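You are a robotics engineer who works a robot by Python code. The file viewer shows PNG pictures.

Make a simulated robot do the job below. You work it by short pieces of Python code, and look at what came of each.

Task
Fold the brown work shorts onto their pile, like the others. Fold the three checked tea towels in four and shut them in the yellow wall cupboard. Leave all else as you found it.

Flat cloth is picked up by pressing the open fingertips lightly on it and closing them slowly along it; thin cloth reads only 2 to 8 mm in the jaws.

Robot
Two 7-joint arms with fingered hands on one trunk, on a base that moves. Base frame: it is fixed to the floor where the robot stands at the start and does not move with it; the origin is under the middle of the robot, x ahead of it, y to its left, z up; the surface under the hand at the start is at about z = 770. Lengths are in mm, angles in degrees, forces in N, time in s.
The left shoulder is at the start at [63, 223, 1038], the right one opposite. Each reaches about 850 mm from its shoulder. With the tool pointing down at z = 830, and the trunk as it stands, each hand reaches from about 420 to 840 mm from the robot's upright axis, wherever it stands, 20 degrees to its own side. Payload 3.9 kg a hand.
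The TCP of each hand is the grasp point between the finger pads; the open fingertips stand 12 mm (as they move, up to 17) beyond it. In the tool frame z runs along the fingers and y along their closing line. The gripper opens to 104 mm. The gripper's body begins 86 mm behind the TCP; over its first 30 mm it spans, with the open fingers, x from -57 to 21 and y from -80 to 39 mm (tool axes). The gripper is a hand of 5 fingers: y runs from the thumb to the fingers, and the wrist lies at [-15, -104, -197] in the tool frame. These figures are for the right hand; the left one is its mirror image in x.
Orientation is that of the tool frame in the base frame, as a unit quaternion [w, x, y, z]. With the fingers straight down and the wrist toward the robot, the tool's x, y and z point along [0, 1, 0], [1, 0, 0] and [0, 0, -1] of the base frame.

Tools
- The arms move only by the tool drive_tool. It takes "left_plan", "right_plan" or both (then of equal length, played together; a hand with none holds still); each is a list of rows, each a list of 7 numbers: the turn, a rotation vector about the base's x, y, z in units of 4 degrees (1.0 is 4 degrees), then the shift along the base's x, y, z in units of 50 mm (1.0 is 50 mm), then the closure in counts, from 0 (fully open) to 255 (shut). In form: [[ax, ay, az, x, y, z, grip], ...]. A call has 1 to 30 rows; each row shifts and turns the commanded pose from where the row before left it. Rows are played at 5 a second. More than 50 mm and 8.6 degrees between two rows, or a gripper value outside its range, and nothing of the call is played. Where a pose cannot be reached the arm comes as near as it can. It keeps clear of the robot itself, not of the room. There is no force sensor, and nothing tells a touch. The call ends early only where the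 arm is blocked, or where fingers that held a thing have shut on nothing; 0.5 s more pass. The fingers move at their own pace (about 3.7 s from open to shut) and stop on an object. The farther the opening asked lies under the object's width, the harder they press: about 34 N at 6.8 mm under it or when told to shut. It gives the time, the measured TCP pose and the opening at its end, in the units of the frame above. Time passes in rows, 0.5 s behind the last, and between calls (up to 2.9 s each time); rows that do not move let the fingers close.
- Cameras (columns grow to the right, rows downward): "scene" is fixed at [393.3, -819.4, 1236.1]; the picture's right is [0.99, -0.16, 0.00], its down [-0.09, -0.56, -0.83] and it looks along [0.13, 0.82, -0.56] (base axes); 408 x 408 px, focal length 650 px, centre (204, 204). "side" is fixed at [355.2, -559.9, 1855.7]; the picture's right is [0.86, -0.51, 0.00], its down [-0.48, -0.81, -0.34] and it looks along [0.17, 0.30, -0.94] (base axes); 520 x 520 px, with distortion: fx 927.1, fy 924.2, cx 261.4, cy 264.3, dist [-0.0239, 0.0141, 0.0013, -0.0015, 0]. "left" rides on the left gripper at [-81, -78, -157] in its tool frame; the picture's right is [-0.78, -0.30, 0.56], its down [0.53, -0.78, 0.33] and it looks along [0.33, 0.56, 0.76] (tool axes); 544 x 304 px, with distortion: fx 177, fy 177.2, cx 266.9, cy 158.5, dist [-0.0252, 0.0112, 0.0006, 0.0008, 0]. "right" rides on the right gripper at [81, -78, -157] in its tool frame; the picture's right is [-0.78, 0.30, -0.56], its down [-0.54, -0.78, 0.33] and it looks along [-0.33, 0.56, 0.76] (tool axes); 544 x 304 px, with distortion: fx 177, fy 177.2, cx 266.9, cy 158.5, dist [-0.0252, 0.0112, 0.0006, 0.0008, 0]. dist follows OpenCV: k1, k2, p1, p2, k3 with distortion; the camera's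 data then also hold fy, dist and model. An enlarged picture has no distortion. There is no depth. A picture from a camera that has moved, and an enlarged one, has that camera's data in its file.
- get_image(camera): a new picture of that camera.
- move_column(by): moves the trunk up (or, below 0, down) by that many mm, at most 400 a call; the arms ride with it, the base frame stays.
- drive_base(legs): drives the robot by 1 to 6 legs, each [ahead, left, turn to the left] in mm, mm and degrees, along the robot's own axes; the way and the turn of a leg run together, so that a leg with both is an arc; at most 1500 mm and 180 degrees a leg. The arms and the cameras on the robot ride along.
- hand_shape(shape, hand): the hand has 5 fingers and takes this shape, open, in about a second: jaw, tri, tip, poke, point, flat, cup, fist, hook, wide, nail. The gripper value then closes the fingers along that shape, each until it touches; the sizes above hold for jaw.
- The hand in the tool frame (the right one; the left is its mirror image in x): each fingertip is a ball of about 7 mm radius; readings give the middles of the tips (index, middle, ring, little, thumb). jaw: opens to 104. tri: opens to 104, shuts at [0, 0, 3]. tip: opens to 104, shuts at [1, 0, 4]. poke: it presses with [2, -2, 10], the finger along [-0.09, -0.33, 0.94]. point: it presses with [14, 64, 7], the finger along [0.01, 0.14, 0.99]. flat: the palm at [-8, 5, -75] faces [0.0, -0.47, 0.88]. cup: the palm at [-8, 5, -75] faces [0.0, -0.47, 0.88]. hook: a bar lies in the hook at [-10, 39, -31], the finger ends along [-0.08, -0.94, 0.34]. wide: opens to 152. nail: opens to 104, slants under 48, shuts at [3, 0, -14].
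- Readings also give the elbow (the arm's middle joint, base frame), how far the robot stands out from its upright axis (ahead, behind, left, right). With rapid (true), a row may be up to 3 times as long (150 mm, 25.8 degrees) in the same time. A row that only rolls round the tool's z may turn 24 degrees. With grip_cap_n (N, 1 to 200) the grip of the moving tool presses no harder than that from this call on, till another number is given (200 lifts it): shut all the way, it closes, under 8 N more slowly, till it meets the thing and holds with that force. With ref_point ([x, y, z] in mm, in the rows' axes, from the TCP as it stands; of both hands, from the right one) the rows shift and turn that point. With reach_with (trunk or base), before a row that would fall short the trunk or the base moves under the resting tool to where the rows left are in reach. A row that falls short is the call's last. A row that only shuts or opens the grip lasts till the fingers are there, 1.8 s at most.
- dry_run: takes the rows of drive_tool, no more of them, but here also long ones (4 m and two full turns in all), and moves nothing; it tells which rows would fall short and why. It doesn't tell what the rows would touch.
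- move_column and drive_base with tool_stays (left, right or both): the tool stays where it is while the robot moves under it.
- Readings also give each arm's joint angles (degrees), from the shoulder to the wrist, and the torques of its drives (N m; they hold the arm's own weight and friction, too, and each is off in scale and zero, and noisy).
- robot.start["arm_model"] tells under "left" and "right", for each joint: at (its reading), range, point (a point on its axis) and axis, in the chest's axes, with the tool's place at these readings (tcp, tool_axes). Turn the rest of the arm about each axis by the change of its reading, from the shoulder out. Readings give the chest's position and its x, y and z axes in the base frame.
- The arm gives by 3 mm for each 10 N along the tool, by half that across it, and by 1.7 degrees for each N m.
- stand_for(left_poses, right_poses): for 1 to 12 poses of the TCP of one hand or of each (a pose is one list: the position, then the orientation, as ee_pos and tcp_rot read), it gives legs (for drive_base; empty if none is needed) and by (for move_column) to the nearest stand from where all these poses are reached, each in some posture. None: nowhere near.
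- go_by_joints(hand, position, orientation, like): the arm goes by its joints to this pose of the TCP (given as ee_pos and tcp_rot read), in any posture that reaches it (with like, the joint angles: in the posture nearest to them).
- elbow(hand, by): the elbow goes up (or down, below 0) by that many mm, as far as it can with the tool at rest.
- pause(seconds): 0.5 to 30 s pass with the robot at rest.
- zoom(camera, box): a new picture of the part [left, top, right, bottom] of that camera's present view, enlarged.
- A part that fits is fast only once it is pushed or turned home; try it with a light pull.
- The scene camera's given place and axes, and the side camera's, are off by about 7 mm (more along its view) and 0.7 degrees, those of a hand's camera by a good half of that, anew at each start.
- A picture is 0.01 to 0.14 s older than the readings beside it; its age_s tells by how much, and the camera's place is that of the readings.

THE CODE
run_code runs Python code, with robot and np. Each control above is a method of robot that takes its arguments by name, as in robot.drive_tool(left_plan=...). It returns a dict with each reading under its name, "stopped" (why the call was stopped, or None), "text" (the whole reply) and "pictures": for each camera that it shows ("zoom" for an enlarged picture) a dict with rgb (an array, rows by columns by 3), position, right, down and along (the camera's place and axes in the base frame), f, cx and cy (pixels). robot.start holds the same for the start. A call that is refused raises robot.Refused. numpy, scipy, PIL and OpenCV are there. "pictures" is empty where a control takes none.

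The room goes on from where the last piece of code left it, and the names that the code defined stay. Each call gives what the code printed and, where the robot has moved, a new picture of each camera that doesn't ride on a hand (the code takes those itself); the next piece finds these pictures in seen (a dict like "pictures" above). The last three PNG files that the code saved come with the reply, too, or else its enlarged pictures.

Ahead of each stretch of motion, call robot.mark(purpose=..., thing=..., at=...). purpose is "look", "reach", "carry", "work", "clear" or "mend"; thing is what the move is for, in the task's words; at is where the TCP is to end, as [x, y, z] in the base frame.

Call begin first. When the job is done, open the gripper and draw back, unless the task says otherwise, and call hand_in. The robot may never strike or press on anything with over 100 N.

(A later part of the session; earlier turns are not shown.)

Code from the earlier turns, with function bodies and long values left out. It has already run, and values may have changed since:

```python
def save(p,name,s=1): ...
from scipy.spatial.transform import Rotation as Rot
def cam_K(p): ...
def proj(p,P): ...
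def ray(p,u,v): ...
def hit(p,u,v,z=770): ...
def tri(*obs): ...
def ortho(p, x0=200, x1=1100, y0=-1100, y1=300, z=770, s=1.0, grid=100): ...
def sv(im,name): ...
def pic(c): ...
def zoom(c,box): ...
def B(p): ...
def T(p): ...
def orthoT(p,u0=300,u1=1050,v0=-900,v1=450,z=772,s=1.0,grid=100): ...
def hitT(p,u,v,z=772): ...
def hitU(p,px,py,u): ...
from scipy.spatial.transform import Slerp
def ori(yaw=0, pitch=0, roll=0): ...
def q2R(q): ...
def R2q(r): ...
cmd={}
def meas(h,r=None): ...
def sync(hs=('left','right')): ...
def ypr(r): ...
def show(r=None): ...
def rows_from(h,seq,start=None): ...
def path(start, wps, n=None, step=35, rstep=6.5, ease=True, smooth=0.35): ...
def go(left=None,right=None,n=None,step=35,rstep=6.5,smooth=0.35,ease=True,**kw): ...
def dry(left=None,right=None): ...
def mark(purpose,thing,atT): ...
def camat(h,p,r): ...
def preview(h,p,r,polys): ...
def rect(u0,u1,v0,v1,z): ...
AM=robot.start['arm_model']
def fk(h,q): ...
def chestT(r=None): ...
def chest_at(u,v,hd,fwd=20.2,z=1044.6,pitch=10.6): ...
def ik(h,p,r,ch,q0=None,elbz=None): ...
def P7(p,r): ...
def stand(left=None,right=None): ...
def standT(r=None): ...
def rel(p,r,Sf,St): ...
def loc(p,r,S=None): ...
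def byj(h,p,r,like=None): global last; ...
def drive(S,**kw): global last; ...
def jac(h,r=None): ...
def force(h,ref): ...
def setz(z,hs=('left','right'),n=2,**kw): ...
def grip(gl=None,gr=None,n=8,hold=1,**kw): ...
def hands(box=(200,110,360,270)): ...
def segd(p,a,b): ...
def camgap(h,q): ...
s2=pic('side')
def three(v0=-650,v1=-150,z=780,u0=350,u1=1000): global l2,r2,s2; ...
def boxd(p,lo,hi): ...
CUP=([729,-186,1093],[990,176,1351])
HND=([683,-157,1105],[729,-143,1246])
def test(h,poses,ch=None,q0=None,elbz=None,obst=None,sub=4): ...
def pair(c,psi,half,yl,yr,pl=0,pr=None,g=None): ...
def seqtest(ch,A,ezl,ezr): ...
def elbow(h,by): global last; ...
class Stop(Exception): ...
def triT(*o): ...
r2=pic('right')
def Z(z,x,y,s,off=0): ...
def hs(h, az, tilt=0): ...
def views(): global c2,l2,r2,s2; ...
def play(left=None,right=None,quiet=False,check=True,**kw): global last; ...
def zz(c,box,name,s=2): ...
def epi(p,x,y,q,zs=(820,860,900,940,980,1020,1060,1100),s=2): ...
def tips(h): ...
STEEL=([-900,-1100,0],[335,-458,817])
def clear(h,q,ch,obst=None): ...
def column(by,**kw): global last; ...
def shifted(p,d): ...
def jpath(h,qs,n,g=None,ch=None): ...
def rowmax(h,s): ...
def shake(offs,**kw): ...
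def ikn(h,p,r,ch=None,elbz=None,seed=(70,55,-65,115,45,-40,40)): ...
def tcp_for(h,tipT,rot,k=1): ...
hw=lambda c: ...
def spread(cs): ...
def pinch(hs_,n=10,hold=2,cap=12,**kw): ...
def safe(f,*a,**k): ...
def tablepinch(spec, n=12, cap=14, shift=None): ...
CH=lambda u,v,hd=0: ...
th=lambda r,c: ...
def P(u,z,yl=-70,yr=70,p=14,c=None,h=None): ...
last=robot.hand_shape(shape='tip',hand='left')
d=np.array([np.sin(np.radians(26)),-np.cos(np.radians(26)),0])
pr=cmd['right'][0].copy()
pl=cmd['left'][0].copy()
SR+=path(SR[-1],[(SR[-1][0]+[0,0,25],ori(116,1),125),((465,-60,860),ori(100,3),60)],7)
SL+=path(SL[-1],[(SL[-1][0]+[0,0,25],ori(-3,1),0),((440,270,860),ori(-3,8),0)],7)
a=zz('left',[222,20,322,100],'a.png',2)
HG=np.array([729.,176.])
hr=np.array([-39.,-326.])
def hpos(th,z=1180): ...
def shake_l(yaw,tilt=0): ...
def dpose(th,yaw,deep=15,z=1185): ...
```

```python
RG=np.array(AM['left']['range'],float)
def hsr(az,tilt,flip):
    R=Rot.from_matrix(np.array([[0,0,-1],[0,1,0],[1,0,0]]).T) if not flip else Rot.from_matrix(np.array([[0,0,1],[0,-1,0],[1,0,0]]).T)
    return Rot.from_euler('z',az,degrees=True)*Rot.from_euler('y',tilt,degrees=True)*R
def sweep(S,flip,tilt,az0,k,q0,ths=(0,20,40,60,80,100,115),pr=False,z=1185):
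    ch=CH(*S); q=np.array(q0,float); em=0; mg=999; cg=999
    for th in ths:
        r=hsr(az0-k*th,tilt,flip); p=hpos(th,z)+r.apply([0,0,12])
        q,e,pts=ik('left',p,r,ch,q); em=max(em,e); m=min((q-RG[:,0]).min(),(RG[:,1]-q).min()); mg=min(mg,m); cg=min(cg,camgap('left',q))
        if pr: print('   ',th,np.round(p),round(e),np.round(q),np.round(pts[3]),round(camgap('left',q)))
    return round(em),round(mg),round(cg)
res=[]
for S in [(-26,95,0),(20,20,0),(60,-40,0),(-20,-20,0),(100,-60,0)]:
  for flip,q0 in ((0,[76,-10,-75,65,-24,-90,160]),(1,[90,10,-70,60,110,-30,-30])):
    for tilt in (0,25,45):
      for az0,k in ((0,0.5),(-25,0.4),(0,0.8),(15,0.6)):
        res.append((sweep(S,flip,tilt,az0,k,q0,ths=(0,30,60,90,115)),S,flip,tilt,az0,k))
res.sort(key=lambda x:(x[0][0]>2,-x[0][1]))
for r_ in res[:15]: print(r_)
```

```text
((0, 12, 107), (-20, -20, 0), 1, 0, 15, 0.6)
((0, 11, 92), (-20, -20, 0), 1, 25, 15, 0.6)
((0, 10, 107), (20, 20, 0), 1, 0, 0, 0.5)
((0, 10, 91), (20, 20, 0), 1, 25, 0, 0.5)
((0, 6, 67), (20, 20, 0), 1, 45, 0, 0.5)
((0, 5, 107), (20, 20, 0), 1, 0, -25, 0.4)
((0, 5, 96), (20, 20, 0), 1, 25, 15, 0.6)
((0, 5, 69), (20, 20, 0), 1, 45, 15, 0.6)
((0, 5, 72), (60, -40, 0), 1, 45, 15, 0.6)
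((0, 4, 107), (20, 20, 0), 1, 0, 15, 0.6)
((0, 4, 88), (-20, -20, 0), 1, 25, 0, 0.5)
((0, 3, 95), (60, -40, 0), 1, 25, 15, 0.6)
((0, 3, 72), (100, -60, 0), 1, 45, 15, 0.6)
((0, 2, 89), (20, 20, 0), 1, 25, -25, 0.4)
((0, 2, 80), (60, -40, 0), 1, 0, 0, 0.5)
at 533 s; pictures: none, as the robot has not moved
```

```python
for S,tilt,az0,k in [((20,20,0),15,0,0.5),((0,40,0),15,0,0.5),((0,40,0),15,-10,0.5),((30,70,0),15,-10,0.5)]:
    print(S,tilt,az0,k); print(sweep(S,1,tilt,az0,k,[90,10,-70,60,110,-30,-30],pr=True))
print('insertion')
for S in [(100,20,0),(150,20,0),(190,0,0)]:
    print(S)
    test('right',[((478,115,790),ori(107,1),0),((500,60,1000),ori(60,20),0),((620,-60,1280),ori(0,80),0),((780,-70,1283),ori(0,84),0),((935,-70,1283),ori(0,84),0),((860,-70,1200),ori(0,66),0),((775,-70,1128),ori(0,55),0)],ch=CH(*S),obst=[([729,-186,1093],[990,176,1110]),([729,-186,1335],[990,176,1351]),([729,-186,1093],[990,-170,1351]),([729,160,1093],[990,176,1351])])
```

```text
(20, 20, 0) 15 0 0.5
    0 [ 702. -150. 1182.] 0 [ 94.  -2. -82.  61.  36. -32. -28.] [ 364.  214. 1206.] 107
    20 [ 592. -119. 1182.] 0 [ 92.  14. -80.  95.  34. -39. -23.] [ 360.  307. 1194.] 107
    40 [ 500.  -53. 1182.] 0 [ 93.  33. -80. 119.  42. -35. -26.] [ 324.  406. 1199.] 107
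    60 [ 437.   41. 1182.] 0 [ 95.  57. -81. 131.  79. -21. -60.] [ 233.  509. 1203.] 107
    80 [ 410.  150. 1182.] 0 [  71.   76.  -54.  126.  143.  -39. -127.] [ 131.  559. 1165.] 107
    100 [ 422.  262. 1182.] 0 [  67.   81.  -51.  105.  161.  -70. -150.] [ 105.  566. 1171.] 104
    115 [ 456.  339. 1182.] 0 [  72.   71.  -52.   79.  159.  -95. -154.] [ 154.  551. 1159.] 98
(0, 3, 98)
(0, 40, 0) 15 0 0.5
    0 [ 702. -150. 1182.] 0 [ 97.  -8. -87.  49.  44. -26. -31.] [ 337.  198. 1219.] 107
    20 [ 592. -119. 1182.] 0 [ 94.  10. -82.  88.  36. -36. -24.] [ 343.  304. 1204.] 107
    40 [ 500.  -53. 1182.] 0 [ 95.  29. -83. 113.  42. -33. -25.] [ 313.  406. 1208.] 107
    60 [ 437.   41. 1182.] 0 [ 119.   50. -110.  127.   54.   -6.  -29.] [ 219.  505. 1286.] 107
    80 [ 410.  150. 1182.] 0 [  80.   71.  -64.  124.  140.  -37. -126.] [ 140.  569. 1171.] 107
    100 [ 422.  262. 1182.] 0 [  75.   77.  -59.  103.  159.  -67. -149.] [ 110.  580. 1171.] 105
    115 [ 456.  339. 1182.] 0 [  78.   68.  -59.   77.  159.  -93. -155.] [ 153.  564. 1166.] 100
(0, 5, 100)
(0, 40, 0) 15 -10 0.5
    0 [ 701. -152. 1182.] 0 [ 99.  -6. -92.  47.  78. -16. -61.] [ 339.  213. 1229.] 107
    20 [ 592. -121. 1182.] 0 [ 94.  13. -82.  85.  57. -25. -46.] [ 341.  319. 1202.] 107
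    40 [ 500.  -54. 1182.] 0 [ 96.  31. -84. 109.  68. -21. -53.] [ 307.  418. 1211.] 107
    60 [ 436.   39. 1182.] 0 [ 79.  49. -63. 120. 106. -32. -95.] [ 243.  500. 1146.] 107
    80 [ 409.  149. 1182.] 0 [  63.   62.  -42.  116.  138.  -54. -127.] [ 169.  548. 1120.] 103
    100 [ 421.  261. 1182.] 0 [  60.   65.  -37.   95.  152.  -83. -143.] [ 154.  557. 1123.] 96
    115 [ 454.  338. 1182.] 0 [  70.   57.  -39.   67.  150. -109. -149.] [ 200.  532. 1132.] 89
(0, 6, 89)
(30, 70, 0) 15 -10 0.5
    0 [ 701. -152. 1182.] 0 [ 97.  -7. -88.  53.  58. -21. -44.] [ 368.  235. 1222.] 107
    20 [ 592. -121. 1182.] 0 [ 93.  10. -82.  88.  46. -29. -35.] [ 374.  330. 1200.] 107
    40 [ 500.  -54. 1182.] 0 [ 95.  27. -82. 112.  53. -26. -37.] [ 348.  427. 1207.] 107
    60 [ 436.   39. 1182.] 0 [ 85.  47. -70. 126.  93. -27. -79.] [ 285.  521. 1167.] 107
    80 [ 409.  149. 1182.] 0 [  63.   62.  -43.  124.  134.  -48. -120.] [ 201.  577. 1120.] 104
    100 [ 421.  261. 1182.] 0 [  56.   67.  -34.  105.  152.  -76. -141.] [ 168.  593. 1122.] 98
    115 [ 454.  338. 1182.] 0 [  63.   61.  -36.   81.  152. -101. -146.] [ 205.  576. 1122.] 90
(0, 12, 90)
insertion
(100, 20, 0)
   r [478. 115. 790.] e 0.0 q [ 41.   5. -54.  81.  65. -78. -54.] elb [ 334. -216.  943.] cam 63 cup/table [89 63]
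   r [ 500.   60. 1000.] e 0.0 q [ 35.  12. -32. 124.  45. -82.  -1.] elb [ 309. -260.  929.] cam 93 cup/table [178  98]
   r [ 620.  -60. 1280.] e 0.0 q [ 36.  -8. -23. 127. -31. -50.  17.] elb [ 315. -149.  932.] cam 107 cup/table [162  91]
   r [ 780.  -70. 1283.] e 0.0 q [ 49. -10. -10.  91. -37. -21.  28.] elb [ 367. -141.  985.] cam 107 cup/table [ 20 105]
   r [ 935.  -70. 1283.] e 0.0 q [ 81. -18.  34.  28. -31.  19.  -7.] elb [ 430. -108. 1150.] cam 107 cup/table [  1 168]
   r [ 860.  -70. 1200.] e 0.0 q [ 56. -21.   8.  72. -20. -22.  -2.] elb [ 379.  -89. 1026.] cam 107 cup/table [ 14 186]
   r [ 775.  -70. 1128.] e 0.0 q [ 40. -21.  -0.  96. -19. -42.  -2.] elb [322. -84. 961.] cam 107 cup/table [ 22 125]
(150, 20, 0)
   r [478. 115. 790.] e 0.0 q [ 36.   8. -56.  93.  61. -79. -48.] elb [ 360. -231.  925.] cam 65 cup/table [55 63]
   r [ 500.   60. 1000.] e 0.0 q [ 30.  12. -34. 133.  41. -87.   3.] elb [ 337. -257.  914.] cam 97 cup/table [178  76]
   r [ 620.  -60. 1280.] e 18.4 q [ 38.   1. -32. 136. -36. -63.  26.] elb [ 377. -199.  937.] cam 101 cup/table [162  74]
   r [ 780.  -70. 1283.] e 0.0 q [ 47.   1. -23. 104. -40. -35.  41.] elb [ 413. -202.  971.] cam 107 cup/table [ 20 103]
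   r [ 935.  -70. 1283.] e 0.0 q [ 66.  -5. -17.  57. -83. -17.  89.] elb [ 470. -169. 1065.] cam 107 cup/table [  1 146]
   r [ 860.  -70. 1200.] e 0.0 q [ 56.   9. -33.  87. -27. -44.  50.] elb [ 442. -242. 1015.] cam 107 cup/table [ 14 175]
   r [ 775.  -70. 1128.] e 0.0 q [ 45.  14. -35. 108. -20. -62.  44.] elb [ 401. -267.  968.] cam 107 cup/table [ 22 128]
(190, 0, 0)
   r [478. 115. 790.] e 0.0 q [ 32.   7. -59.  98.  56. -79. -42.] elb [ 384. -243.  913.] cam 67 cup/table [32 63]
   r [ 500.   60. 1000.] e 0.0 q [ 27.   7. -38. 139.  33. -91.   6.] elb [ 362. -250.  901.] cam 100 cup/table [178  60]
   r [ 620.  -60. 1280.] e 42.8 q [ 44.   5. -44. 141. -42. -76.  31.] elb [ 438. -235.  956.] cam 97 cup/table [162  73]
   r [ 780.  -70. 1283.] e 0.0 q [ 49.   9. -34. 111. -42. -49.  50.] elb [ 458. -261.  981.] cam 107 cup/table [ 20 120]
   r [ 935.  -70. 1283.] e 0.0 q [ 63.   1. -29.  70. -62. -28.  76.] elb [ 503. -218. 1047.] cam 107 cup/table [  1 153]
   r [ 860.  -70. 1200.] e 0.0 q [ 54.  10. -37.  96. -28. -52.  50.] elb [ 475. -266. 1004.] cam 107 cup/table [ 14 164]
   r [ 775.  -70. 1128.] e 0.0 q [ 43.  13. -39. 115. -23. -69.  44.] elb [ 434. -283.  960.] cam 107 cup/table [ 22 120]
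at 533 s; pictures: none, as the robot has not moved
```

```python
res=[]
for S in [(-26,95,0),(30,70,0),(50,100,0),(70,60,0),(10,110,0)]:
    for tilt in (15,30):
      for az0,k in ((-5,0.45),(-15,0.37),(5,0.52)):
        res.append((sweep(S,1,tilt,az0,k,[90,10,-70,60,110,-30,-30],ths=(0,25,50,75,95,115)),S,tilt,az0,k))
res.sort(key=lambda x:(x[0][0]>2,-x[0][1]))
for r_ in res[:10]: print(r_)
r_=res[0]; sweep(r_[1],1,r_[2],r_[3],r_[4],[90,10,-70,60,110,-30,-30],pr=True)
```

```text
((0, 15, 92), (30, 70, 0), 15, -15, 0.37)
((0, 12, 92), (30, 70, 0), 15, -5, 0.45)
((0, 11, 86), (70, 60, 0), 30, -15, 0.37)
((0, 10, 81), (30, 70, 0), 30, -15, 0.37)
((0, 10, 92), (50, 100, 0), 15, -15, 0.37)
((0, 10, 87), (70, 60, 0), 30, -5, 0.45)
((0, 9, 84), (30, 70, 0), 30, -5, 0.45)
((0, 8, 99), (30, 70, 0), 15, 5, 0.52)
((0, 8, 96), (50, 100, 0), 15, -5, 0.45)
((0, 7, 82), (50, 100, 0), 30, -15, 0.37)
    0 [ 701. -153. 1182.] 0 [ 99.  -6. -91.  51.  80. -16. -64.] [ 369.  240. 1228.] 107
    20 [ 592. -121. 1182.] 0 [ 91.  10. -79.  87.  52. -29. -44.] [ 374.  331. 1189.] 107
    40 [ 500.  -54. 1182.] 0 [ 90.  26. -77. 112.  55. -30. -43.] [ 350.  422. 1183.] 107
    60 [ 436.   40. 1182.] 0 [ 88.  47. -73. 128.  84. -26. -68.] [ 284.  523. 1177.] 107
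    80 [ 409.  150. 1182.] 0 [  64.   64.  -45.  128.  128.  -42. -114.] [ 191.  584. 1128.] 105
    100 [ 422.  262. 1182.] 0 [  54.   73.  -34.  111.  152.  -66. -140.] [ 141.  606. 1136.] 102
    115 [ 456.  339. 1182.] 0 [  59.   68.  -34.   89.  153.  -89. -146.] [ 169.  594. 1129.] 95
at 533 s; pictures: none, as the robot has not moved
```

```python
rg=hsr(-15,15,1); pg=hpos(0,1180)+rg.apply([0,0,12]); pre=pg-rg.apply([0,0,85])
L=[((500,200,960),ori(-30,25),40),((560,20,1130),Slerp([0,1],Rot.concatenate([ori(-30,25),rg]))(0.65),90),(pre,rg,110)]
R=[((470,-200,880),ori(70,5),60)]
test('left',L,ch=CH(30,70)); test('right',R,ch=CH(30,70))
```

```text
l [500. 200. 960.] e 0.0 q [ 62.  60. -76. 127.  24. -43.  57.] elb [ 209.  568. 1103.] cam 107 cup/table [227 136]
   l [ 560.   20. 1130.] e 0.0 q [ 93.  30. -87. 113.  26. -44.  17.] elb [ 341.  443. 1196.] cam 107 cup/table [190 250]
   l [ 622. -132. 1199.] e 0.0 q [ 110.    4. -102.   80.   39.  -20.   -6.] elb [ 360.  299. 1289.] cam 107 cup/table [100 328]
   r [ 470. -200.  880.] e 0.0 q [ 27.  50. -19.  97.  88. -77. -51.] elb [ 157. -398. 1003.] cam 62 cup/table [126 128]
at 533 s; pictures: none, as the robot has not moved
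```

```python
mark('reach','yellow wall cupboard door',pre)
drive((30,70,0))
R=[((490,-190,885),ori(72,8),60)]
go(left=L,right=R)
views()
```

```text
t 534.3 stopped: None
  left [496.8 242.8 860.3] ypr [-3.2  8.1 -0. ] w 94.5 err [0. 0. 0.] elb [ 231.4  536.2 1063. ] q [ 55.7  51.2 -76.9 120.2  20.6 -70.1  72.6]
  right [520.2 -87.  861. ] ypr [100.    3.    0.2] w 78.5 err [0. 0. 0.] elb [ 274.2 -300.8 1001. ] q [ 48.6  28.8 -36.9  74.9  84.8 -91.5 -72. ]
  base [26.8 69.9] -0.2 chest [  10.9   70.4 1189.7] trunk [-304.0, 87.0]
t 540.1 stopped: None
  left [ 621.9 -131.5 1197.6] ypr [-105.2   -0.1   75. ] w 60.8 err [-0.   0.2 -1.3] elb [ 365.7  305.4 1281. ] q [107.5   5.6 -98.5  81.4  38.2 -22.2  -9.2]
  right [ 490.3 -189.7  885.4] ypr [72.2  8.2 -0.2] w 78.5 err [0.3 0.3 0.4] elb [ 175.4 -387.6 1001. ] q [ 30.2  46.8 -20.5  93.2  89.1 -77.9 -54.6]
  base [26.7 69.9] -0.2 chest [  10.7   67.9 1193.7] trunk [-304.0, 87.0]
at 540 s; pictures: scene, side, a.png, b.png
```

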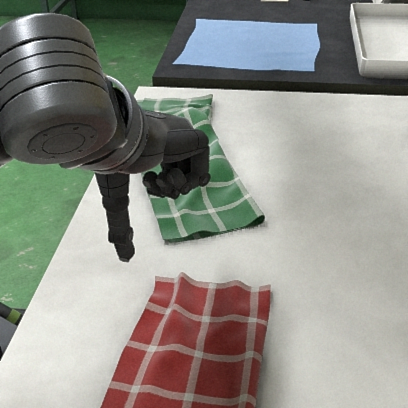

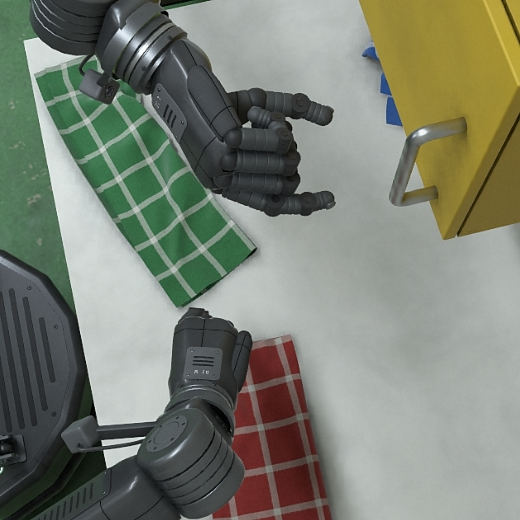

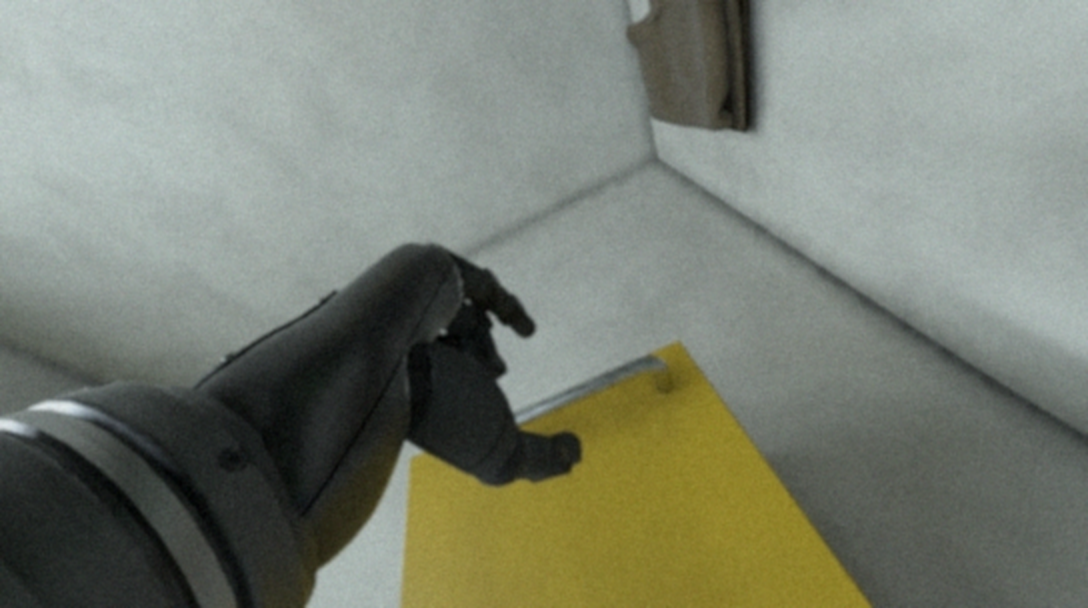

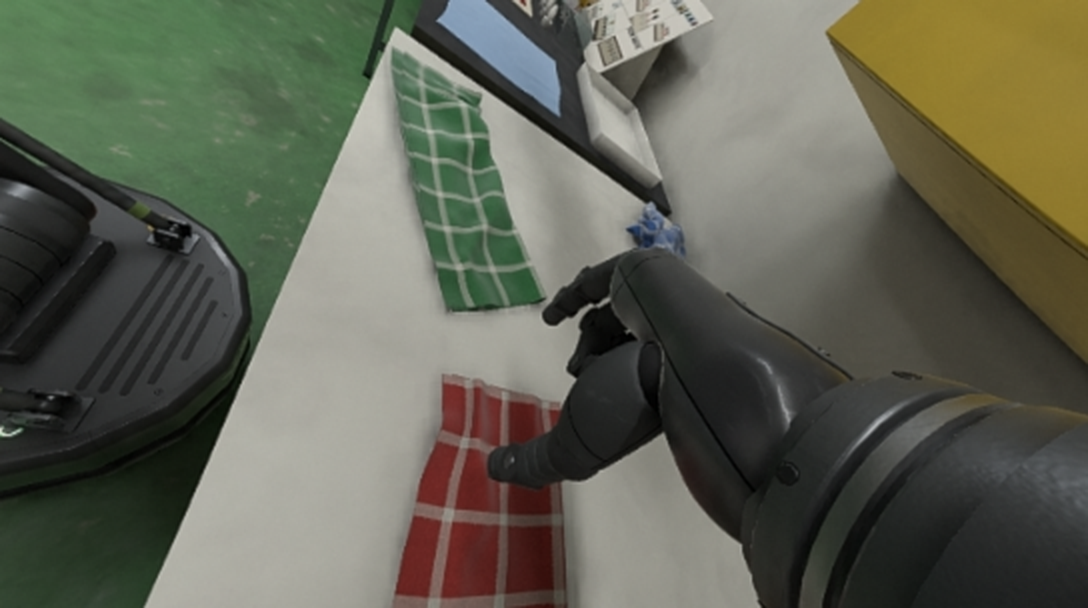

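```python
a=zz('left',[240,150,370,240],'a.png',2); b=zz('side',[290,90,480,250],'b.png',2); c=zz('right',[390,0,480,70],'c.png',1)
print(tips('left')[[0,4]])
print(proj(b,B(tips('left')[0])), proj(b,B(tips('left')[4])))
```

```text
[[ 616.5 -167.4 1196.7]
 [ 633.9  -96.2 1195.9]]
[[ 91.2 347.8]] [[ 82.2 121.4]]
at 540 s; pictures: a.png, b.png, c.png
```

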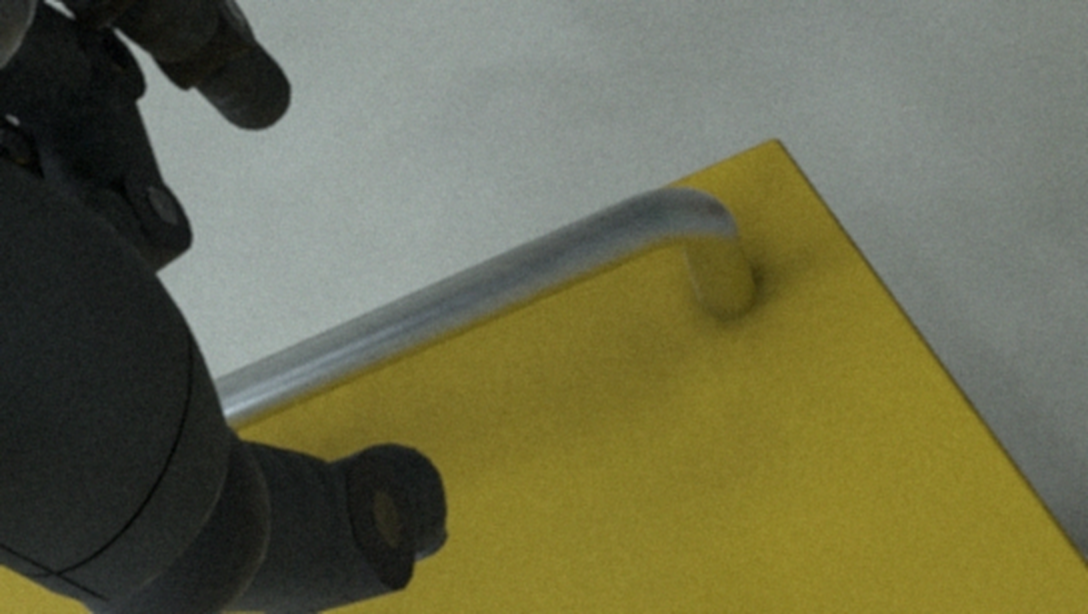

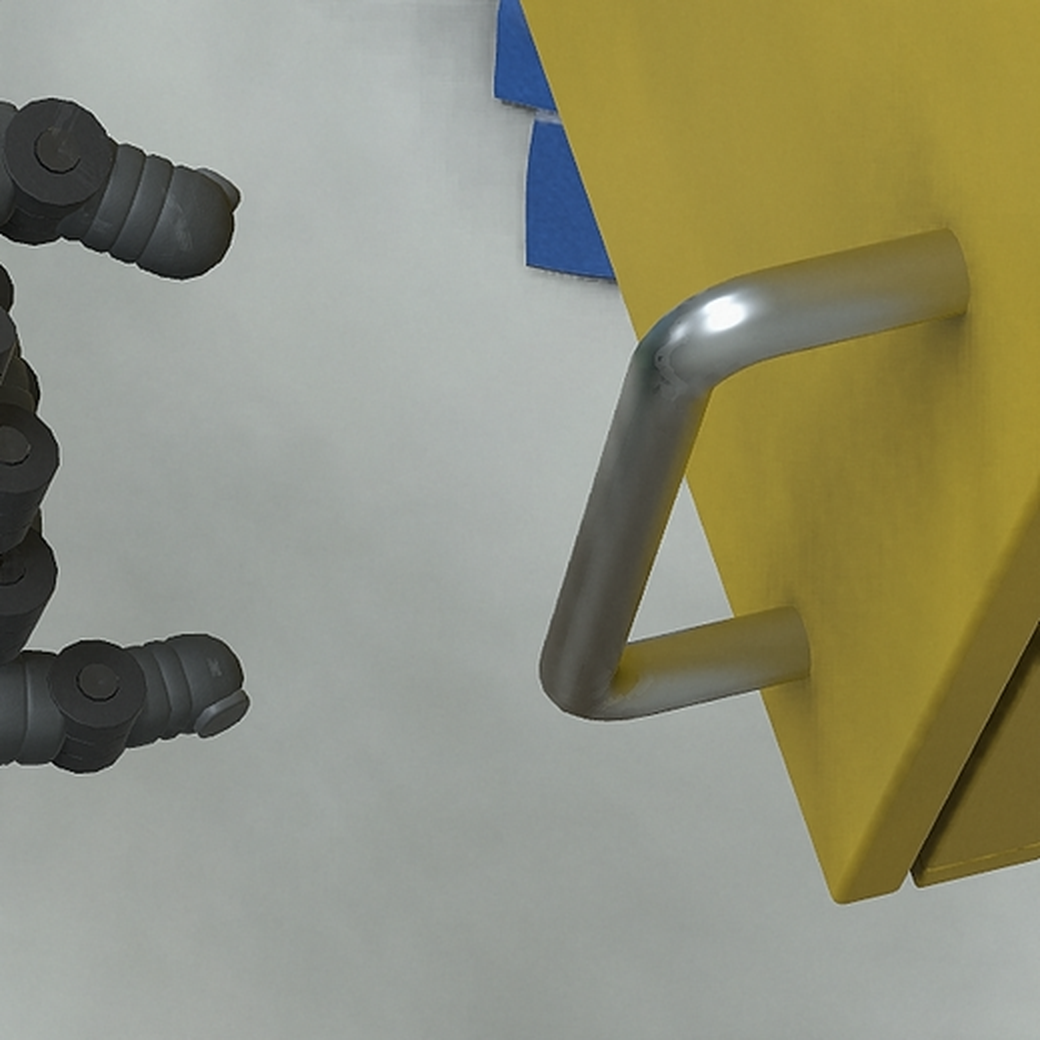

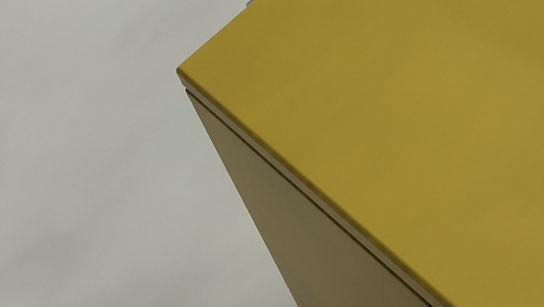

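```python
o=np.array([-7,7])
print('standoff base',triT((a,727/2,290/2),(b,797/2+o[0],643/2+o[1])))
print('door corner',triT((a,778/2,140/2),(b,836/2+o[0],903/2+o[1])))
print('bar lower bend',triT((a,690/2,212/2),(b,585/2+o[0],680/2+o[1])))
print('bar at z1180',hitT(b,623/2+o[0],530/2+o[1],1180), 'upper bend', hitT(b,675/2+o[0],350/2+o[1],1238))
print('hinge-side bottom corner',hitT(c,177,69,1094), hitU(c,177,69,729))
print('top standoff base',hitU(b,955/2+o[0],272/2+o[1],729))
```

```text
standoff base (array([ 721.7, -157.5, 1128.2]), [1.2, 1.2])
door corner (array([ 723.2, -190.5, 1098.8]), [0.4, 0.4])
bar lower bend (array([ 686.8, -156.1, 1130.9]), [1.0, 1.0])
bar at z1180 [ 687.2 -152.7 1180. ] upper bend [ 685.9 -153.1 1238. ]
hinge-side bottom corner [ 720.7  164.6 1094. ] [ 729.   175.1 1095.6]
top standoff base [ 729.  -148.6 1232.3]
at 540 s; pictures: none, as the robot has not moved
```

```python
HG=np.array([723.,170.]); hr=np.array([-36.,-325.])
def dp(th,g=255,deep=13,z=1184):
    r=hsr(-15-0.37*th,15,1); return (hpos(th,z)+r.apply([0,0,deep]),r,g)
mark('reach','yellow wall cupboard door',dp(0)[0])
go(left=[dp(0,150,deep=-25),dp(0,175)],step=25,quiet=True)
safe(grip,gl=255,n=3,hold=3,grip_cap_n=25)
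ref=last
print(tips('left')[[0,4]])
b=zz('side',[290,90,480,250],'b.png',1)
```

```text
t 544.1 stopped: None
  left [ 699.7 -159.3 1179.3] ypr [-104.8    0.2   74.7] w 0.5 err [ 0.6 -1.1 -1.3] elb [ 349.8  219.6 1300. ] q [ 113.8  -10.  -122.    53.1   68.4    0.8  -19.4]
  right [ 490.5 -190.   885. ] ypr [72.3  8.3 -0.2] w 78.5 err [ 0.5 -0.   0. ] elb [ 175.6 -388.5  998. ] q [ 30.5  47.  -20.3  93.7  89.2 -78.2 -54. ]
  base [26.7 69.9] -0.2 chest [  11.8   66.9 1189.6] trunk [-304.0, 87.0]
[[ 700.7 -164.7 1176.8]
 [ 701.6 -156.8 1179.6]]
at 544 s; pictures: scene, side, b.png
```

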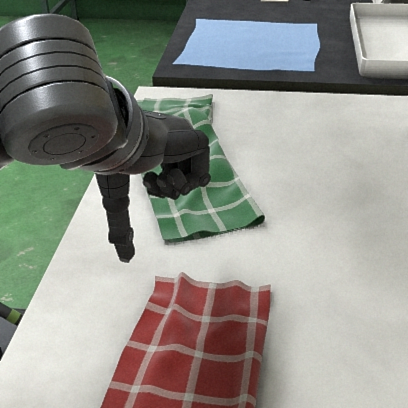

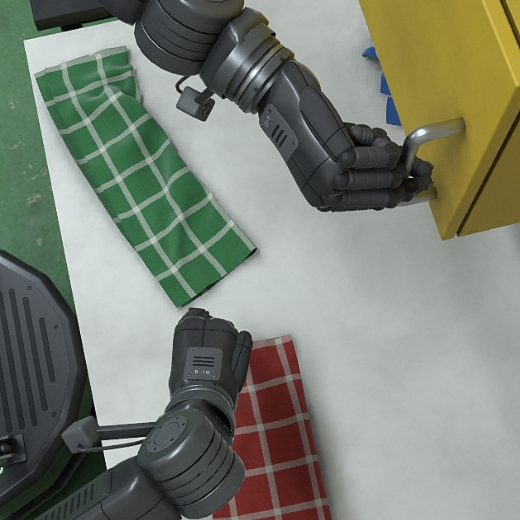

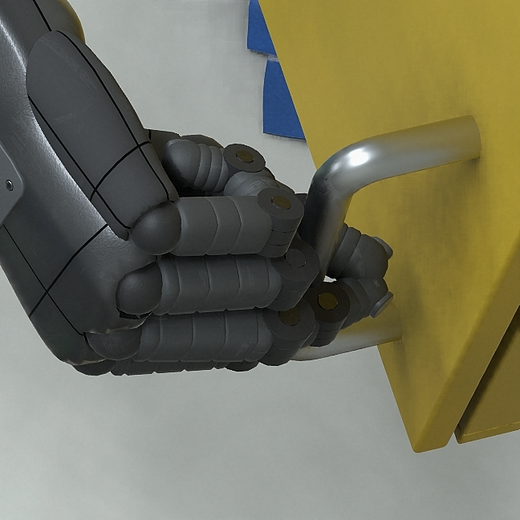

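```python
full=[dp(t) for t in np.arange(4,117,4)]
print(robot.dry_run(left_plan=rows_from('left',full))['text'])
mark('work','yellow wall cupboard door',dp(110)[0])
safe(play,left=[dp(t) for t in (1,2.5,4.5,7,10,13.5,17,20)])
print(force('left',ref)); print(tips('left')[[0,4]])
b=zz('side',[180,60,480,360],'b.png',2); l2=pic('left'); save(l2,'a.png',2)
```

```text
every row is in reach
left fingertips at the last pose, as now bent (base frame): [[524.0, 192.0, 1177.0], [518.0, 246.0, 1203.0], [521.0, 250.0, 1221.0], [521.0, 252.0, 1232.0], [532.0, 195.0, 1181.0]]
t 546.2 stopped: None
  left [ 590.1 -126.5 1179.7] ypr [-112.     0.2   75. ] w 0.2 err [ 0.5  1.4 -0.9] elb [ 370.9  334.  1245. ] q [101.6  10.6 -92.4  88.5  43.9 -20.8 -23.1]
  right [ 490.5 -189.7  884.9] ypr [72.3  8.3 -0.2] w 78.5 err [ 0.5  0.3 -0.1] elb [ 175.6 -388.5  998. ] q [ 30.5  47.1 -20.3  93.5  89.4 -78.2 -54.3]
  base [26.7 69.9] -0.2 chest [  11.5   68.6 1189.8] trunk [-304.0, 87.0]
[ 7.2  5.  -0.8]
[[ 590.6 -130.4 1176.8]
 [ 592.  -124.1 1181.7]]
at 546 s; pictures: scene, side, b.png, a.png
```

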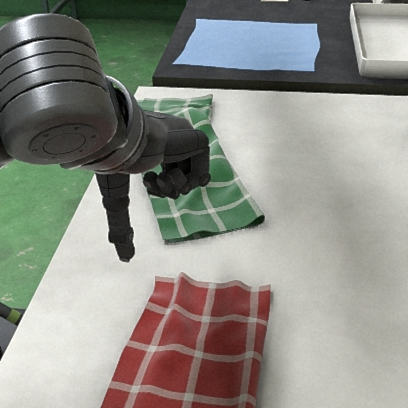

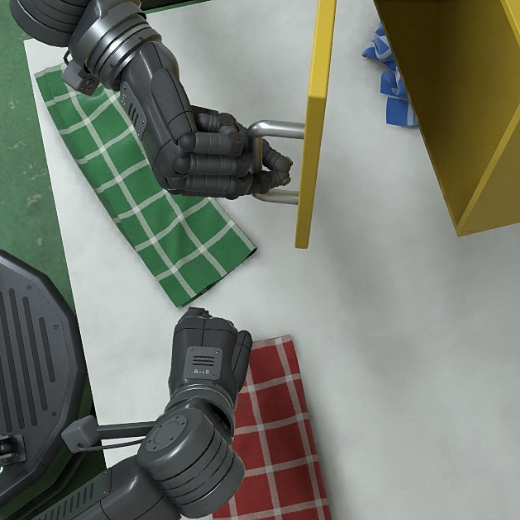

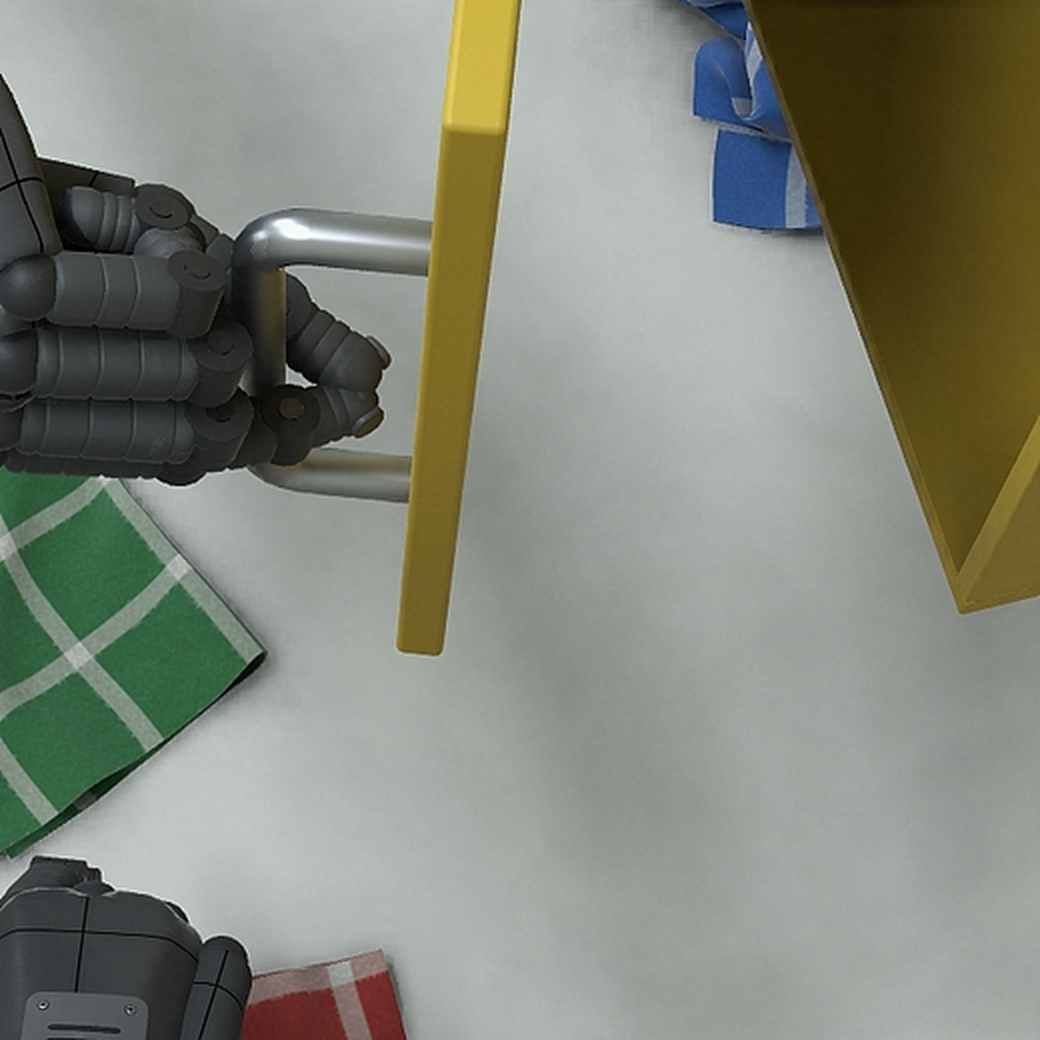

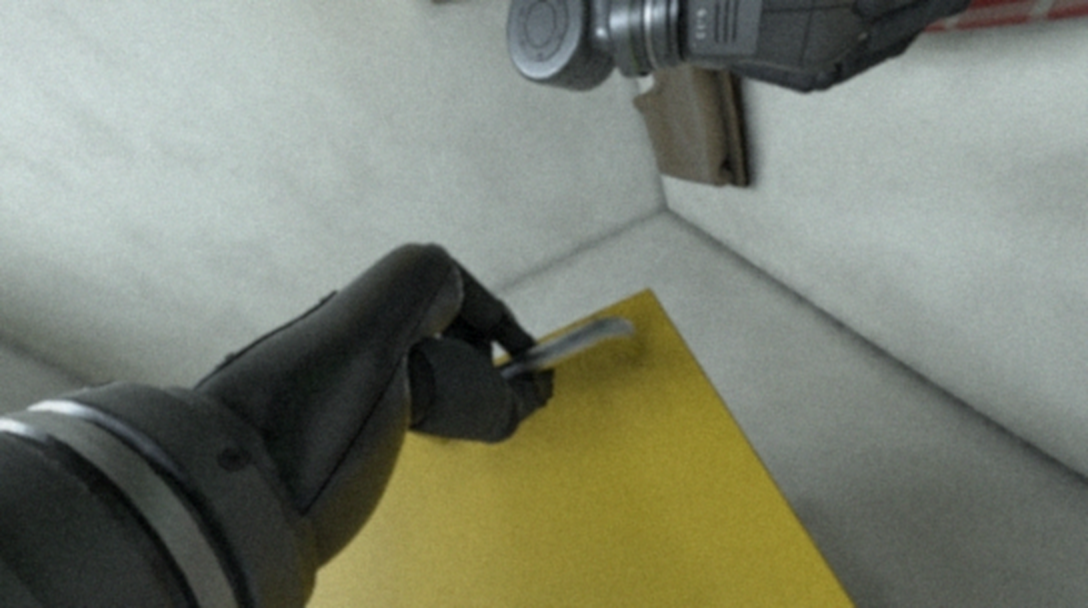

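```python
ths=20+68*(lambda t:t-0.3*np.sin(2*np.pi*t)/(2*np.pi))(np.linspace(0,1,15)[1:])
safe(play,left=[dp(t) for t in ths])
print(force('left',ref)); print(np.array(last['left_fingertips'])[[0,4]])
views(); save(s2,'c.png',2)
```

```text
t 549.5 stopped: None
  left [ 410.4  186.2 1179.9] ypr [-137.3    0.    75.3] w 0.0 err [ 4.9  0.8 -0.7] elb [ 132.7  593.1 1293. ] q [ 150.4   68.3 -146.3  124.8    9.4   39.3    7.2]
  right [ 491.  -189.2  884.7] ypr [72.2  8.2 -0.1] w 78.5 err [ 1.   0.8 -0.3] elb [ 174.7 -388.8  998. ] q [ 30.4  47.2 -20.2  93.6  89.4 -78.2 -54.3]
  base [26.7 69.9] -0.2 chest [  13.1   70.  1189.7] trunk [-304.0, 87.0]
[-19.8  60.8  19.6]
[[-1.7  0.3  1. ]
 [ 2.9 -6.   1.8]]
at 550 s; pictures: scene, side, a.png, b.png, c.png
```

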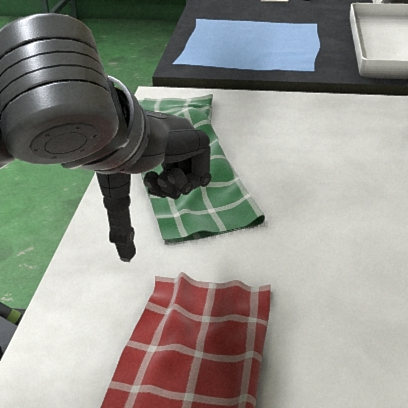

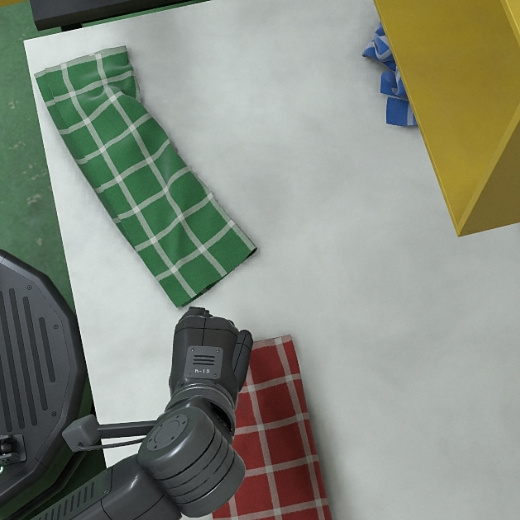

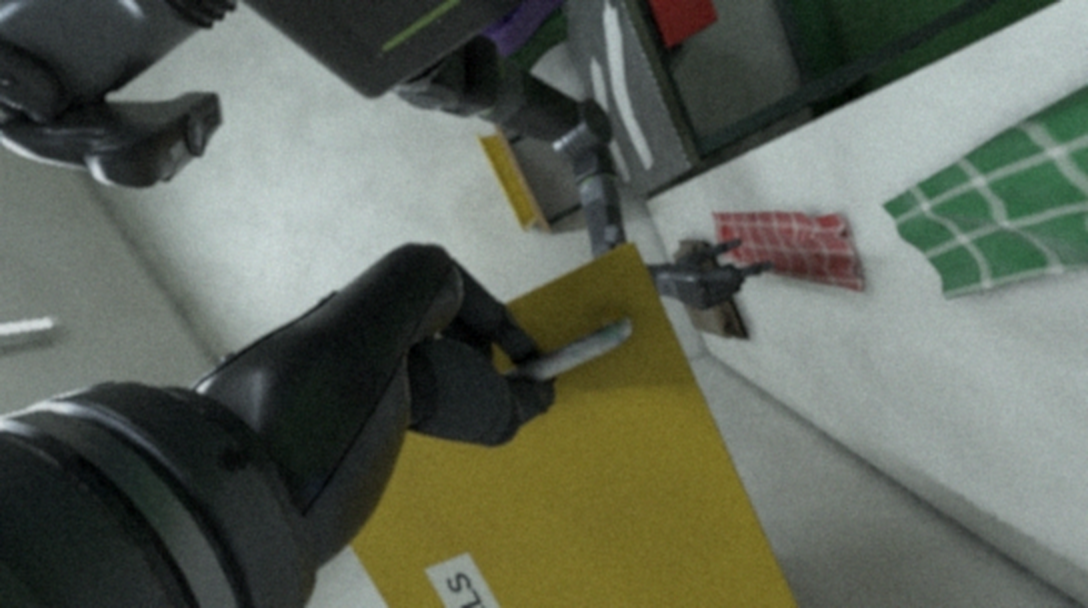

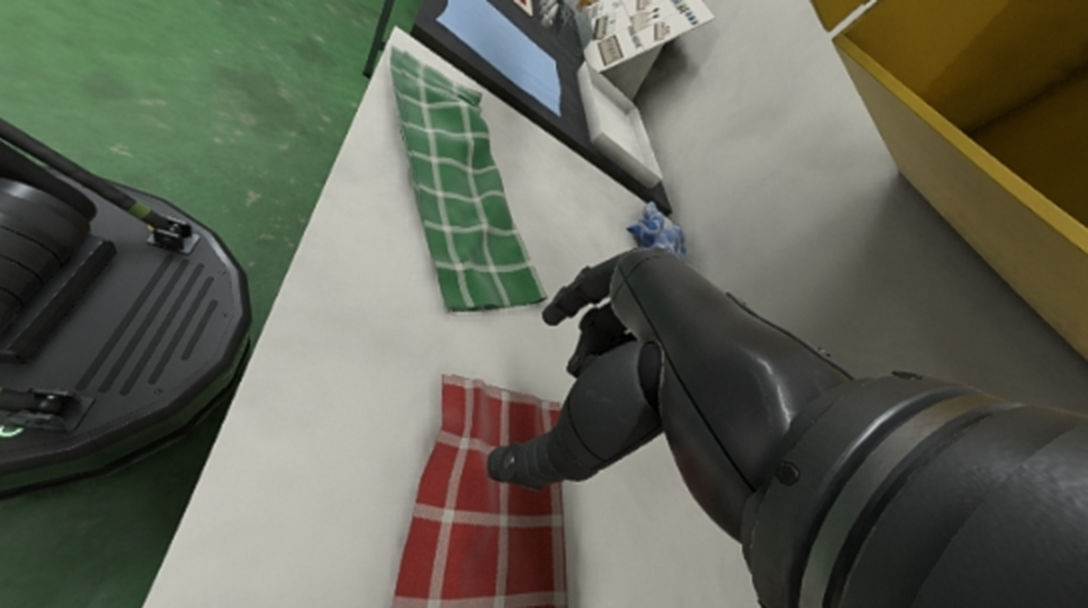

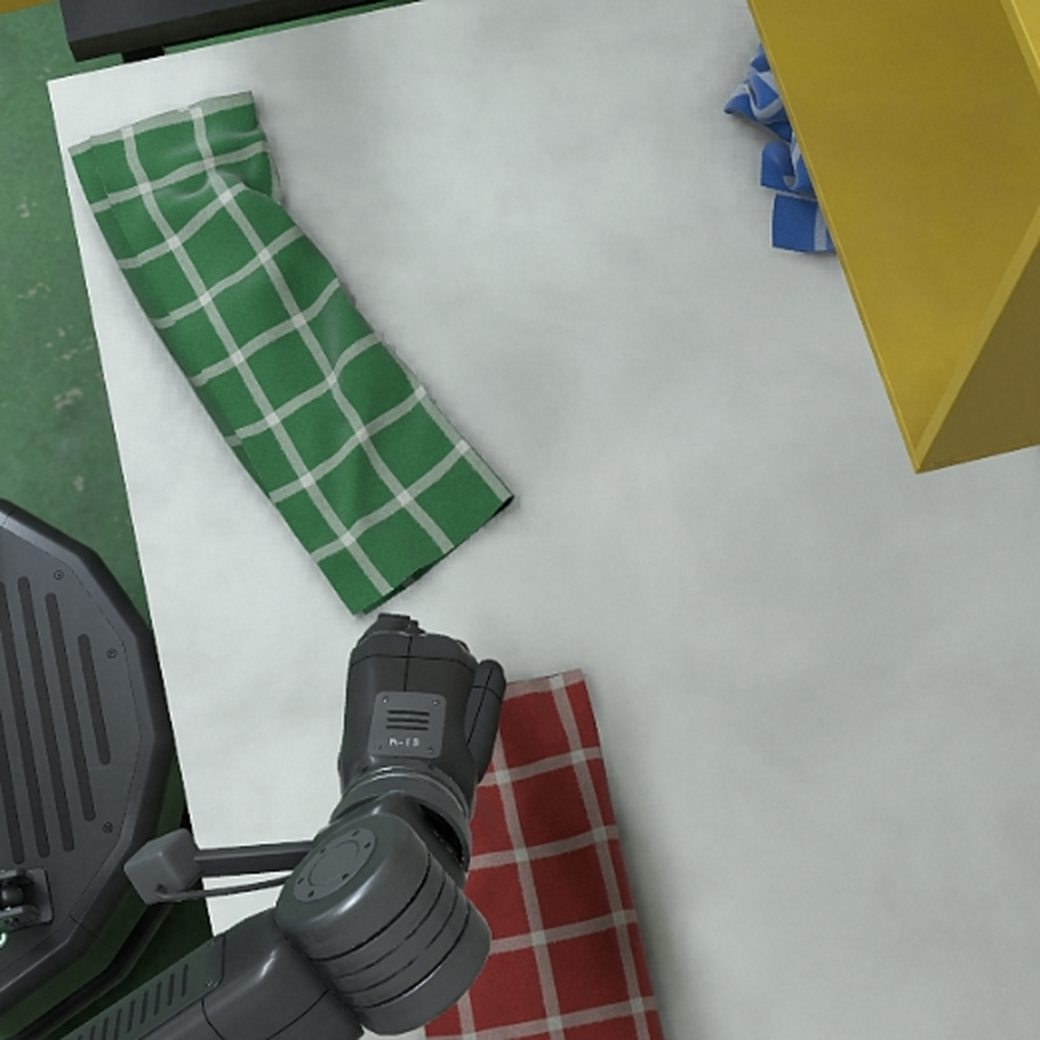

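```python
for ez in (None,1180):
    test('left',[dp(t) for t in (88,100,112,125)],ch=chestT(),elbz=ez,obst=[([729,-186,1093],[990,176,1351])])
print(robot.dry_run(left_plan=rows_from('left',[dp(t) for t in np.arange(91,126,3)]))['text'])
c=zz('right',[385,0,465,50],'c.png',2)
```

```text
l [ 405.  185. 1181.] e 0.0 q [ 149.   69. -144.  126.    7.   39.   10.] elb [ 136.  597. 1288.] cam 107 cup/table [328 295]
   l [ 417.  252. 1181.] e 0.0 q [ 149.   75. -145.  114.    0.   58.   13.] elb [ 119.  608. 1261.] cam 107 cup/table [330 295]
   l [ 442.  315. 1181.] e 0.0 q [ 144.   72. -144.   98.    2.   76.    8.] elb [ 133.  604. 1265.] cam 107 cup/table [336 295]
   l [ 483.  375. 1181.] e 0.0 q [ 133.   63. -141.   74.    8.   95.   -0.] elb [ 184.  581. 1281.] cam 107 cup/table [340 295]
   l [ 405.  185. 1181.] e 0.0 q [ 83.  76. -68. 126. -27.  43.  43.] elb [ 153.  608. 1180.] cam 107 cup/table [328 295]
   l [ 417.  252. 1181.] e 0.0 q [ 80.  80. -66. 114. -19.  60.  31.] elb [ 130.  614. 1180.] cam 106 cup/table [330 295]
   l [ 442.  315. 1181.] e 0.0 q [ 82.  77. -68.  98. -16.  78.  25.] elb [ 142.  611. 1180.] cam 104 cup/table [336 295]
   l [ 483.  375. 1181.] e 0.0 q [ 86.  69. -70.  74. -17.  97.  21.] elb [ 190.  593. 1180.] cam 101 cup/table [340 295]
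every row is in reach
left fingertips at the last pose, as now bent (base frame): [[563.0, 222.0, 1178.0], [554.0, 278.0, 1203.0], [555.0, 280.0, 1221.0], [556.0, 282.0, 1234.0], [571.0, 222.0, 1182.0]]
at 550 s; pictures: scene, side, c.png
```

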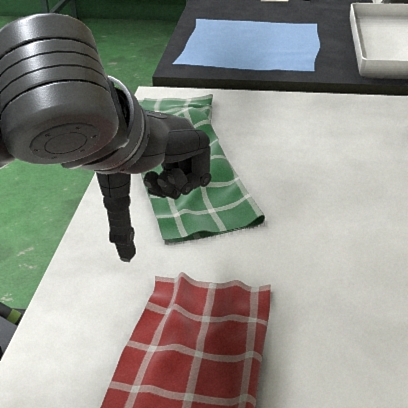

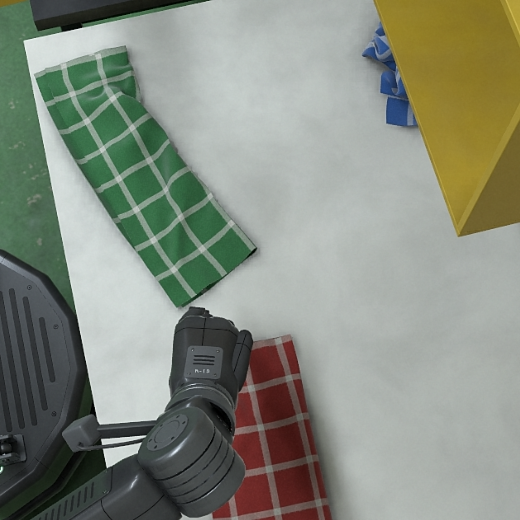

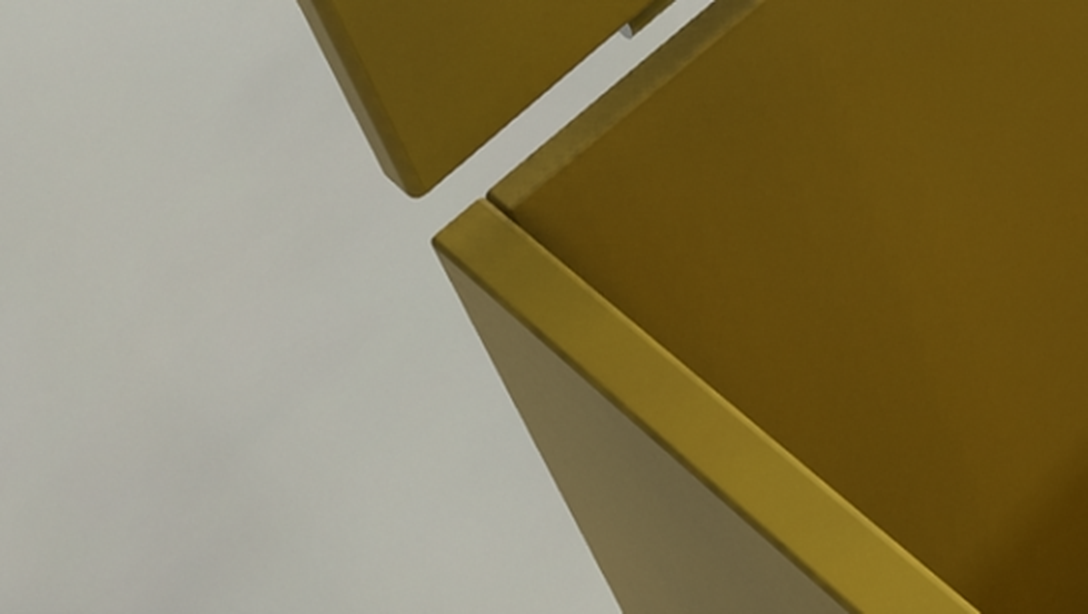

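```python
ref=last
for seg in ((91,94,97,100),(103,106,109,112),(115,118,121)):
    safe(play,left=[dp(t) for t in seg],quiet=True)
    e=meas('left')[0]-cmd['left'][0]; f=force('left',ref); ref=last
    print(seg[-1],e,last['left_grip_width'],f,np.array(last['left_fingertips'])[[0,4]].ravel())
    if last['left_grip_width']>2.5 or np.linalg.norm(e)>6: break
show(); views()
```

```text
100 [ 4.6 -1.2 -0.8] 0.0 [-0.9 -1.4 -0.5] [-1.7  0.3  1.   2.9 -6.   1.8]
112 [ 3.6 -2.6 -0.9] 0.0 [ 0.2 -4.7 -1.4] [-1.7  0.3  1.   2.9 -6.   1.8]
121 [ 2.4 -3.5 -0.8] 0.0 [ 0.3 -4.8 -3.5] [-1.7  0.3  1.   2.9 -6.   1.8]
t 553.1 stopped: None
  left [ 471.7  353.9 1179.8] ypr [-149.9   -0.    74.8] w 0.0 err [ 2.4 -3.5 -0.8] elb [ 163.2  595.6 1244. ] q [ 122.2   70.5 -120.6   82.    -2.2   89.     9.2]
  right [ 491.  -189.9  884.7] ypr [72.2  8.2 -0.1] w 78.5 err [ 1.   0.1 -0.3] elb [ 174.7 -388.8  998. ] q [ 30.4  47.1 -20.2  93.6  89.4 -78.2 -54.3]
  base [26.7 69.9] -0.2 chest [  12.8   68.9 1189.9] trunk [-304.0, 87.0]
at 553 s; pictures: scene, side, a.png, b.png
```

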